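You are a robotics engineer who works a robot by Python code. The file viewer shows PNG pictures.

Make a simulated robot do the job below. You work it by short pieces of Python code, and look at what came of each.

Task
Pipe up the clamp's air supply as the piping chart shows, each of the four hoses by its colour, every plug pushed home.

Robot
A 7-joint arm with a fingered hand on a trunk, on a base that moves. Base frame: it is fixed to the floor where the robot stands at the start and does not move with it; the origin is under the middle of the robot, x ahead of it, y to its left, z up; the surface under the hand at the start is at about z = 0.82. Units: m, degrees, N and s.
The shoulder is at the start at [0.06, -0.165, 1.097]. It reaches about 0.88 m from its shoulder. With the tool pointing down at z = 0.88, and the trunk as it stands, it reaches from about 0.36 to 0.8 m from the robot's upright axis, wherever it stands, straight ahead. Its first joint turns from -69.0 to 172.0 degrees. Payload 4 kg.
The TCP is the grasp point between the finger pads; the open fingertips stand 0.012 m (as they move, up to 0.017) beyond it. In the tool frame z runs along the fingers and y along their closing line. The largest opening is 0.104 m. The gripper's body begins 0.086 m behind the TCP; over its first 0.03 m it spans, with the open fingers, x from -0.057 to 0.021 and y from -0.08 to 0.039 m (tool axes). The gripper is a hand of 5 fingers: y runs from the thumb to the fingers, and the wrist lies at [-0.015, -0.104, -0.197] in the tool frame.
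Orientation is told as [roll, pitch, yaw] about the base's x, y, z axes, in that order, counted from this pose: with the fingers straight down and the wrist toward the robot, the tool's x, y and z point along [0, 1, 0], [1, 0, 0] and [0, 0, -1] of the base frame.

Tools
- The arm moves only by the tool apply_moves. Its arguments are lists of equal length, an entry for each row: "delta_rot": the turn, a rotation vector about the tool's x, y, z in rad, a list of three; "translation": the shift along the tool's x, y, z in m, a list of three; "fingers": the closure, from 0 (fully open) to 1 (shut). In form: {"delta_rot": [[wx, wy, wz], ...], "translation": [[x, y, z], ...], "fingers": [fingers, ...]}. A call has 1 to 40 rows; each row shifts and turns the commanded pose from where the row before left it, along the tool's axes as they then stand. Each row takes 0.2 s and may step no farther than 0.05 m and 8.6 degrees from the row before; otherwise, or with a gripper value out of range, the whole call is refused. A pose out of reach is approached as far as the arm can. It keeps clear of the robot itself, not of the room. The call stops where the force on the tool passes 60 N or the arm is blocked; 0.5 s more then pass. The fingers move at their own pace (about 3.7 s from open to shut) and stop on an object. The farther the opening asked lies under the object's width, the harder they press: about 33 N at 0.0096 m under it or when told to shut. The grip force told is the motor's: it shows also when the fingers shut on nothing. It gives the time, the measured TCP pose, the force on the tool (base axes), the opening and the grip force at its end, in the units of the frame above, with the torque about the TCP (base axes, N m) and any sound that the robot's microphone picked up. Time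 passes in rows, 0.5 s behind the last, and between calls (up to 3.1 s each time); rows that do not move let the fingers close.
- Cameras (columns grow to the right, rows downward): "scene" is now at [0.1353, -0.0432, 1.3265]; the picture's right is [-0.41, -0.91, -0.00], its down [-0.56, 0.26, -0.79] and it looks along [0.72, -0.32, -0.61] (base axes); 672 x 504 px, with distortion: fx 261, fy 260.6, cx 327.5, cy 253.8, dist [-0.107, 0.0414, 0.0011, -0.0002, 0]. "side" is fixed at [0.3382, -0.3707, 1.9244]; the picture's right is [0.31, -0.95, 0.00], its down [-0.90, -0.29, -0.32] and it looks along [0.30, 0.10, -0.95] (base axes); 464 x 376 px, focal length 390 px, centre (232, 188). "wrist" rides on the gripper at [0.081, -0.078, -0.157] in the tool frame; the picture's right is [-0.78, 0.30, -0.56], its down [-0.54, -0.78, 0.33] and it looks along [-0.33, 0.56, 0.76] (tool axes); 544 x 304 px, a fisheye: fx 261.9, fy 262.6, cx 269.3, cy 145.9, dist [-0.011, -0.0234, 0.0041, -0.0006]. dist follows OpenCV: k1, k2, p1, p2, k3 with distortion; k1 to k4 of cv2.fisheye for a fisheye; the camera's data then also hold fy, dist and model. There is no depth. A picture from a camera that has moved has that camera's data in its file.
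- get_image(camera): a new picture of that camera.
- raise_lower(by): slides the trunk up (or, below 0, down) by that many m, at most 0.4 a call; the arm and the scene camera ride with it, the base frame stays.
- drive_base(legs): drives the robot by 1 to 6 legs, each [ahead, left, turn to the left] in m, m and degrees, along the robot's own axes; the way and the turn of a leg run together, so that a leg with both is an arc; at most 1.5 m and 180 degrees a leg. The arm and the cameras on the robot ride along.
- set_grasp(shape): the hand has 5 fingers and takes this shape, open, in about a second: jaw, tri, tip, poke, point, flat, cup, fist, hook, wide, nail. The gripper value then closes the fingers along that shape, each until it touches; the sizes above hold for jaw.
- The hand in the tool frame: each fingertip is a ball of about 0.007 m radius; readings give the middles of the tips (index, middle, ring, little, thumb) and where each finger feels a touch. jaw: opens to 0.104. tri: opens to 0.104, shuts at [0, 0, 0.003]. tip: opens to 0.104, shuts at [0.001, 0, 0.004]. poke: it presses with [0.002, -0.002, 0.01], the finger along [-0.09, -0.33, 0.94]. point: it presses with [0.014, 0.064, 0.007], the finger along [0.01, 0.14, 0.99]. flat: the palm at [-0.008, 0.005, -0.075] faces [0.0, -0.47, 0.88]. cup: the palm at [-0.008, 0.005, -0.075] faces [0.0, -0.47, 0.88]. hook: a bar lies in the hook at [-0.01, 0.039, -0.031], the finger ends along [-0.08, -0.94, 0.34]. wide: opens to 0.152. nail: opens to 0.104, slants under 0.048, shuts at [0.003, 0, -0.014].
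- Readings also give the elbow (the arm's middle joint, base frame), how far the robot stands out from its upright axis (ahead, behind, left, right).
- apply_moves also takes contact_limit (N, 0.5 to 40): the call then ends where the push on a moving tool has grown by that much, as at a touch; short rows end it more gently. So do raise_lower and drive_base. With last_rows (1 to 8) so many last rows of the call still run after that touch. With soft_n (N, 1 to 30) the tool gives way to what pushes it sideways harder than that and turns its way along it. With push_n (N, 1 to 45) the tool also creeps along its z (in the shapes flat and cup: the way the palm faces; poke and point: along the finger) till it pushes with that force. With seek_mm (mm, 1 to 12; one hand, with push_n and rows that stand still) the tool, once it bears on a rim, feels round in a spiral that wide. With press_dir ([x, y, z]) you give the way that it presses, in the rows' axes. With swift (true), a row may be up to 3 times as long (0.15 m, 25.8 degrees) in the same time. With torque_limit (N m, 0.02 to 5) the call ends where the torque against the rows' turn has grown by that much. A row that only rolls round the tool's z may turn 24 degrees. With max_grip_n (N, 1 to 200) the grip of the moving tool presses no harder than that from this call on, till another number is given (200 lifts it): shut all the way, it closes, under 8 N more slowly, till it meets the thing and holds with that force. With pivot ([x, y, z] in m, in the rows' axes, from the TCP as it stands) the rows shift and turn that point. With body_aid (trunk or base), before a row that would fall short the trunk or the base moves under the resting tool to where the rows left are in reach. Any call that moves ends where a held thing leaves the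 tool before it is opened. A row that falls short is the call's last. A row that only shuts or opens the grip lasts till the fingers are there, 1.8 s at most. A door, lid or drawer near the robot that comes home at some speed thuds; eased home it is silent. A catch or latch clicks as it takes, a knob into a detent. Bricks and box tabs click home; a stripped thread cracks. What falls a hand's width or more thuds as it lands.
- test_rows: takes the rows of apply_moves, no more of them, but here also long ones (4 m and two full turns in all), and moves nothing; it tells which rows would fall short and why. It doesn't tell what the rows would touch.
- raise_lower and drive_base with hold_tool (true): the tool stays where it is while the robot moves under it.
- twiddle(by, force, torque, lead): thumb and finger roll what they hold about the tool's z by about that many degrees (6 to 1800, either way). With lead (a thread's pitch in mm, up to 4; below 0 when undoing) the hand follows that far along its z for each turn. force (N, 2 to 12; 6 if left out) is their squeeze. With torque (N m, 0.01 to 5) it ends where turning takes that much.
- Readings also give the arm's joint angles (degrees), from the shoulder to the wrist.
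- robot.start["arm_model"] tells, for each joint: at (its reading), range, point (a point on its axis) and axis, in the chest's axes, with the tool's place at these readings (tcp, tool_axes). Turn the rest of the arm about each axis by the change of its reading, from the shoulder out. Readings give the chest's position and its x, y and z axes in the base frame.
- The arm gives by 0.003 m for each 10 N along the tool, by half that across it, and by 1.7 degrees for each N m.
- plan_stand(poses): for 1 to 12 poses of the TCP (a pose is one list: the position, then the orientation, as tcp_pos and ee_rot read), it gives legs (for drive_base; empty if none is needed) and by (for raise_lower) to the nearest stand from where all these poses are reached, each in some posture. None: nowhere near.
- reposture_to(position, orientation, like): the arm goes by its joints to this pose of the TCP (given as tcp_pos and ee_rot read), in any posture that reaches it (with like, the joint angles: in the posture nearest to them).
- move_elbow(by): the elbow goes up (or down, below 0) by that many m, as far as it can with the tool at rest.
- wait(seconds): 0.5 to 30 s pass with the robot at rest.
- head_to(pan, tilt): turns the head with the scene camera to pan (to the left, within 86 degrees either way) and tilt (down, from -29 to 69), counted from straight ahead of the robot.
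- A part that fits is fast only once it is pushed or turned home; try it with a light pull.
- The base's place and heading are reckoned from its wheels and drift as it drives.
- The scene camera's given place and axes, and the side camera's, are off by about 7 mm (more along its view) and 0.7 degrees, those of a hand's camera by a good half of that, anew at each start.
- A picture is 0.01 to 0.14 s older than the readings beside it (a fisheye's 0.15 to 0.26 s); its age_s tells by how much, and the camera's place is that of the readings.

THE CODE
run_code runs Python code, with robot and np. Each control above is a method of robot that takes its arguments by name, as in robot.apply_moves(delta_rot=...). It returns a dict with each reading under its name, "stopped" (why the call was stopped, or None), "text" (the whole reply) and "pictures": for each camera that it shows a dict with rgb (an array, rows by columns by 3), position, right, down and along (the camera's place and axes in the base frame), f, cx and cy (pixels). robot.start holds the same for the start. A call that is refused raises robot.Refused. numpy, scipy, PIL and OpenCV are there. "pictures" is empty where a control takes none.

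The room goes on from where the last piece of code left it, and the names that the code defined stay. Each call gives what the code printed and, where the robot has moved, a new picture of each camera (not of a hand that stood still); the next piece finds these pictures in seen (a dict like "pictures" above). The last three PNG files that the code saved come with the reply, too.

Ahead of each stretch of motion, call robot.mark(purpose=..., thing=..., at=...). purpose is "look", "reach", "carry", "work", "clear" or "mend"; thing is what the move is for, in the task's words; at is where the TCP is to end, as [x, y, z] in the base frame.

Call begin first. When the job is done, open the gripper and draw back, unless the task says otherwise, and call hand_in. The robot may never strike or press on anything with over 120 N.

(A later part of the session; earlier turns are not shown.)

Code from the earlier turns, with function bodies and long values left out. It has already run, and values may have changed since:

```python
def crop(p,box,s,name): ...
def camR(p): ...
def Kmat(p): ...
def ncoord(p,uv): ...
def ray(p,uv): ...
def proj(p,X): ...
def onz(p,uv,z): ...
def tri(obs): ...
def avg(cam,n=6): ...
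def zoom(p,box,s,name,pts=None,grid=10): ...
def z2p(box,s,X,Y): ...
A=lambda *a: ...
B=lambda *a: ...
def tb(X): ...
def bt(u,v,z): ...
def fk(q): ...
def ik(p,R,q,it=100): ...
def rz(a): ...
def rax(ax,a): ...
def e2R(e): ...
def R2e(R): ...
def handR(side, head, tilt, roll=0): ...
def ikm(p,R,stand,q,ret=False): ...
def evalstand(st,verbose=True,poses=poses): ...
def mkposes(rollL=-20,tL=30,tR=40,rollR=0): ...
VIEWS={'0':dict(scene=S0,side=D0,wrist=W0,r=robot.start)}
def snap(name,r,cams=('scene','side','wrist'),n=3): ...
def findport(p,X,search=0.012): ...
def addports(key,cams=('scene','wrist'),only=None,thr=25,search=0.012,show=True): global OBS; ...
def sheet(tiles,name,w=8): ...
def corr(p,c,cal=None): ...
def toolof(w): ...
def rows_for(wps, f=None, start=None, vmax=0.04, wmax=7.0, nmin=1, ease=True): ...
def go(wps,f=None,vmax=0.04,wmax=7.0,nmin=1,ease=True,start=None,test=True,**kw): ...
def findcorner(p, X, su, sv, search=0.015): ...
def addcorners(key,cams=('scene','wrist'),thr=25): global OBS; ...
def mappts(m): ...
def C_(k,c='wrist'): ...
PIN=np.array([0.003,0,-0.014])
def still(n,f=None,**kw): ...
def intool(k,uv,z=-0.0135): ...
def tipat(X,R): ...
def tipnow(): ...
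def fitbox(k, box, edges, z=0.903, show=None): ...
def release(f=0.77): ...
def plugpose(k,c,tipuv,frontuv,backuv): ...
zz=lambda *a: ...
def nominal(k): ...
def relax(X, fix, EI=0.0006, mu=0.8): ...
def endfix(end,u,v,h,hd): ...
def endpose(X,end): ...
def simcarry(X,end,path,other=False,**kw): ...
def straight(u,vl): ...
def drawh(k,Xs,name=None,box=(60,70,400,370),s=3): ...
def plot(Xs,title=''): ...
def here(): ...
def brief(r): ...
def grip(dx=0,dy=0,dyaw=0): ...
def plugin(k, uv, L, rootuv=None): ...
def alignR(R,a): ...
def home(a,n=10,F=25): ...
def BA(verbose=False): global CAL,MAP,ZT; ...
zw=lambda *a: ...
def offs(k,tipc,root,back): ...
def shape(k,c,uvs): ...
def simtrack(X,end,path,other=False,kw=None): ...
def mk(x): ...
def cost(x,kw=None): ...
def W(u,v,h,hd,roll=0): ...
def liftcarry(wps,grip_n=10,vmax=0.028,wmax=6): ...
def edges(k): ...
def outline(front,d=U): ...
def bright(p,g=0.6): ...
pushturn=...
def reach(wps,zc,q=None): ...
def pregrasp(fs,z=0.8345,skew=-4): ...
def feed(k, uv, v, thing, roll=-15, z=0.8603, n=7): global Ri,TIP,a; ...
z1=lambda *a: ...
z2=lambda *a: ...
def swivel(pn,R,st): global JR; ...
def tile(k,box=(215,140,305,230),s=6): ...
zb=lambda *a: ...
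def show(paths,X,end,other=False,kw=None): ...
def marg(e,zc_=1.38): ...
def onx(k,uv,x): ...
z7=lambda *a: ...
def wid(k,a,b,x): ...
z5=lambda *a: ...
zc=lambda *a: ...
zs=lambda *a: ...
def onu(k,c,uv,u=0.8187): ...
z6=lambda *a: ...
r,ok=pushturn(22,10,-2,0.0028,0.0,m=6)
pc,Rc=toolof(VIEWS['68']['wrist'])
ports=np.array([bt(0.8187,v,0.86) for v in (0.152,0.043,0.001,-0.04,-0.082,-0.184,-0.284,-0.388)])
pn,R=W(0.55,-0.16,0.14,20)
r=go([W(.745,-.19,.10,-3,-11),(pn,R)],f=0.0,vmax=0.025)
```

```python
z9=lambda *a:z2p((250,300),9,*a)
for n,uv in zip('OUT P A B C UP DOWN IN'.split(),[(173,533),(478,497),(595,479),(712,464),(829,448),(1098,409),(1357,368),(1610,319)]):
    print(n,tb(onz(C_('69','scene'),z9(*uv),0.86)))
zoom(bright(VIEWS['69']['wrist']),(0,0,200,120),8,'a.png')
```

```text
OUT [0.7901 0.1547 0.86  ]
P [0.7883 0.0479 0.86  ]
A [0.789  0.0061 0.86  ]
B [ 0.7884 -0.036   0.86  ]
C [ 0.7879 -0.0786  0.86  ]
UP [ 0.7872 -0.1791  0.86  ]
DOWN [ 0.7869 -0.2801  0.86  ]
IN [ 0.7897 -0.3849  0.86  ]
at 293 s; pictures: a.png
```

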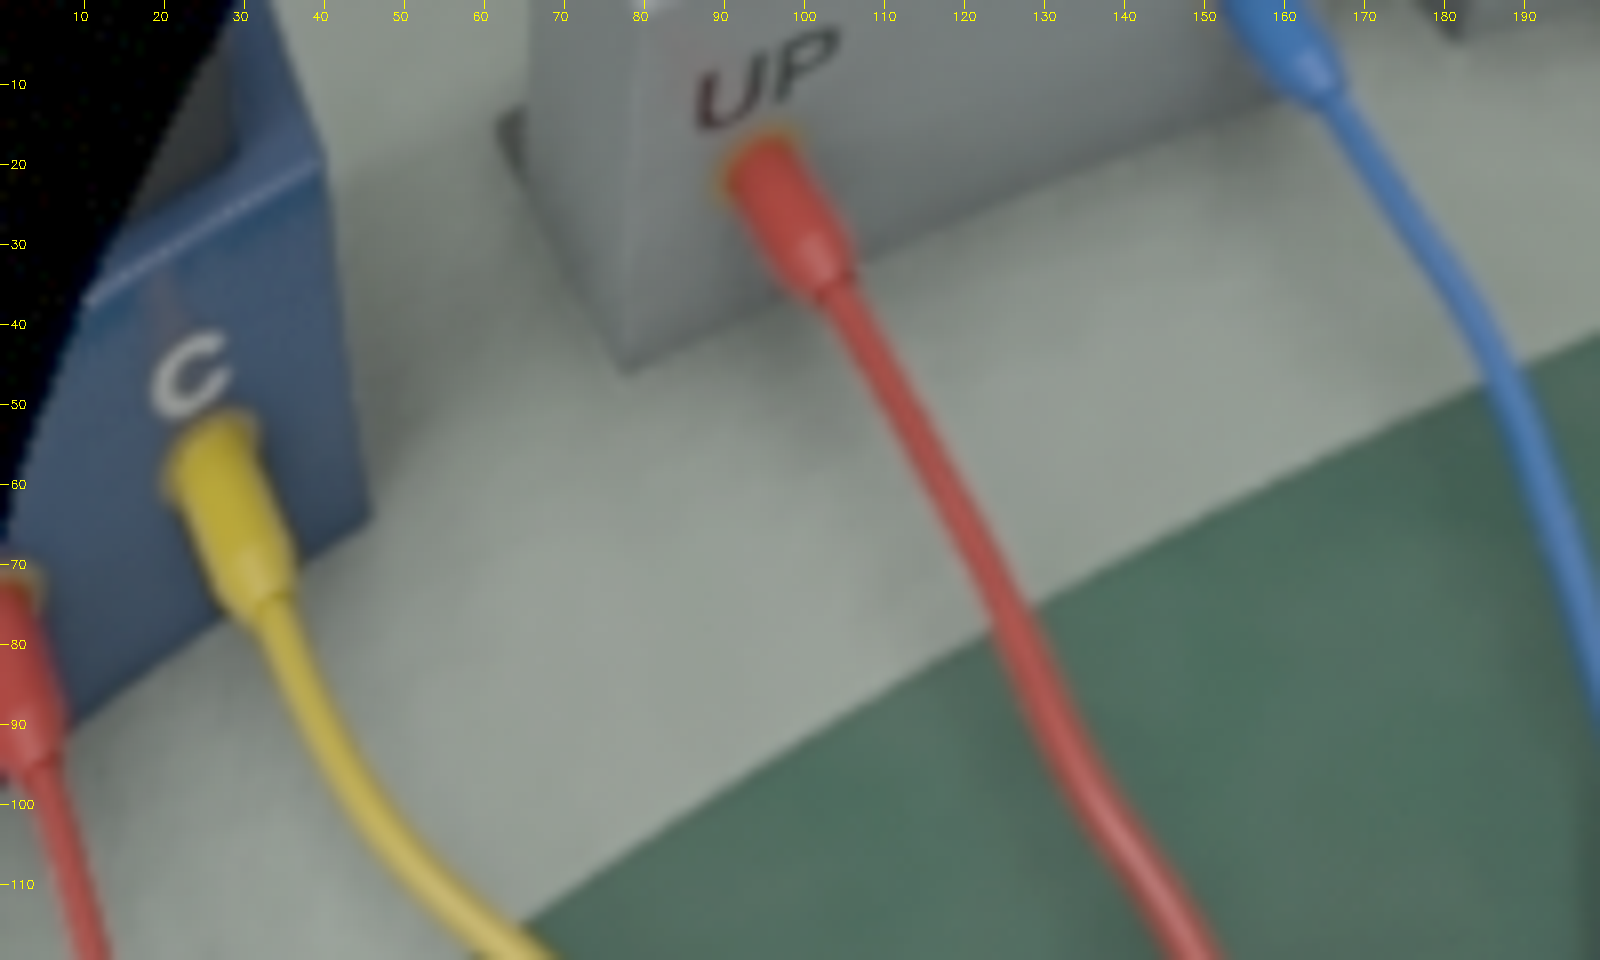

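Request:
hand_in()

```text
Handed in.
```

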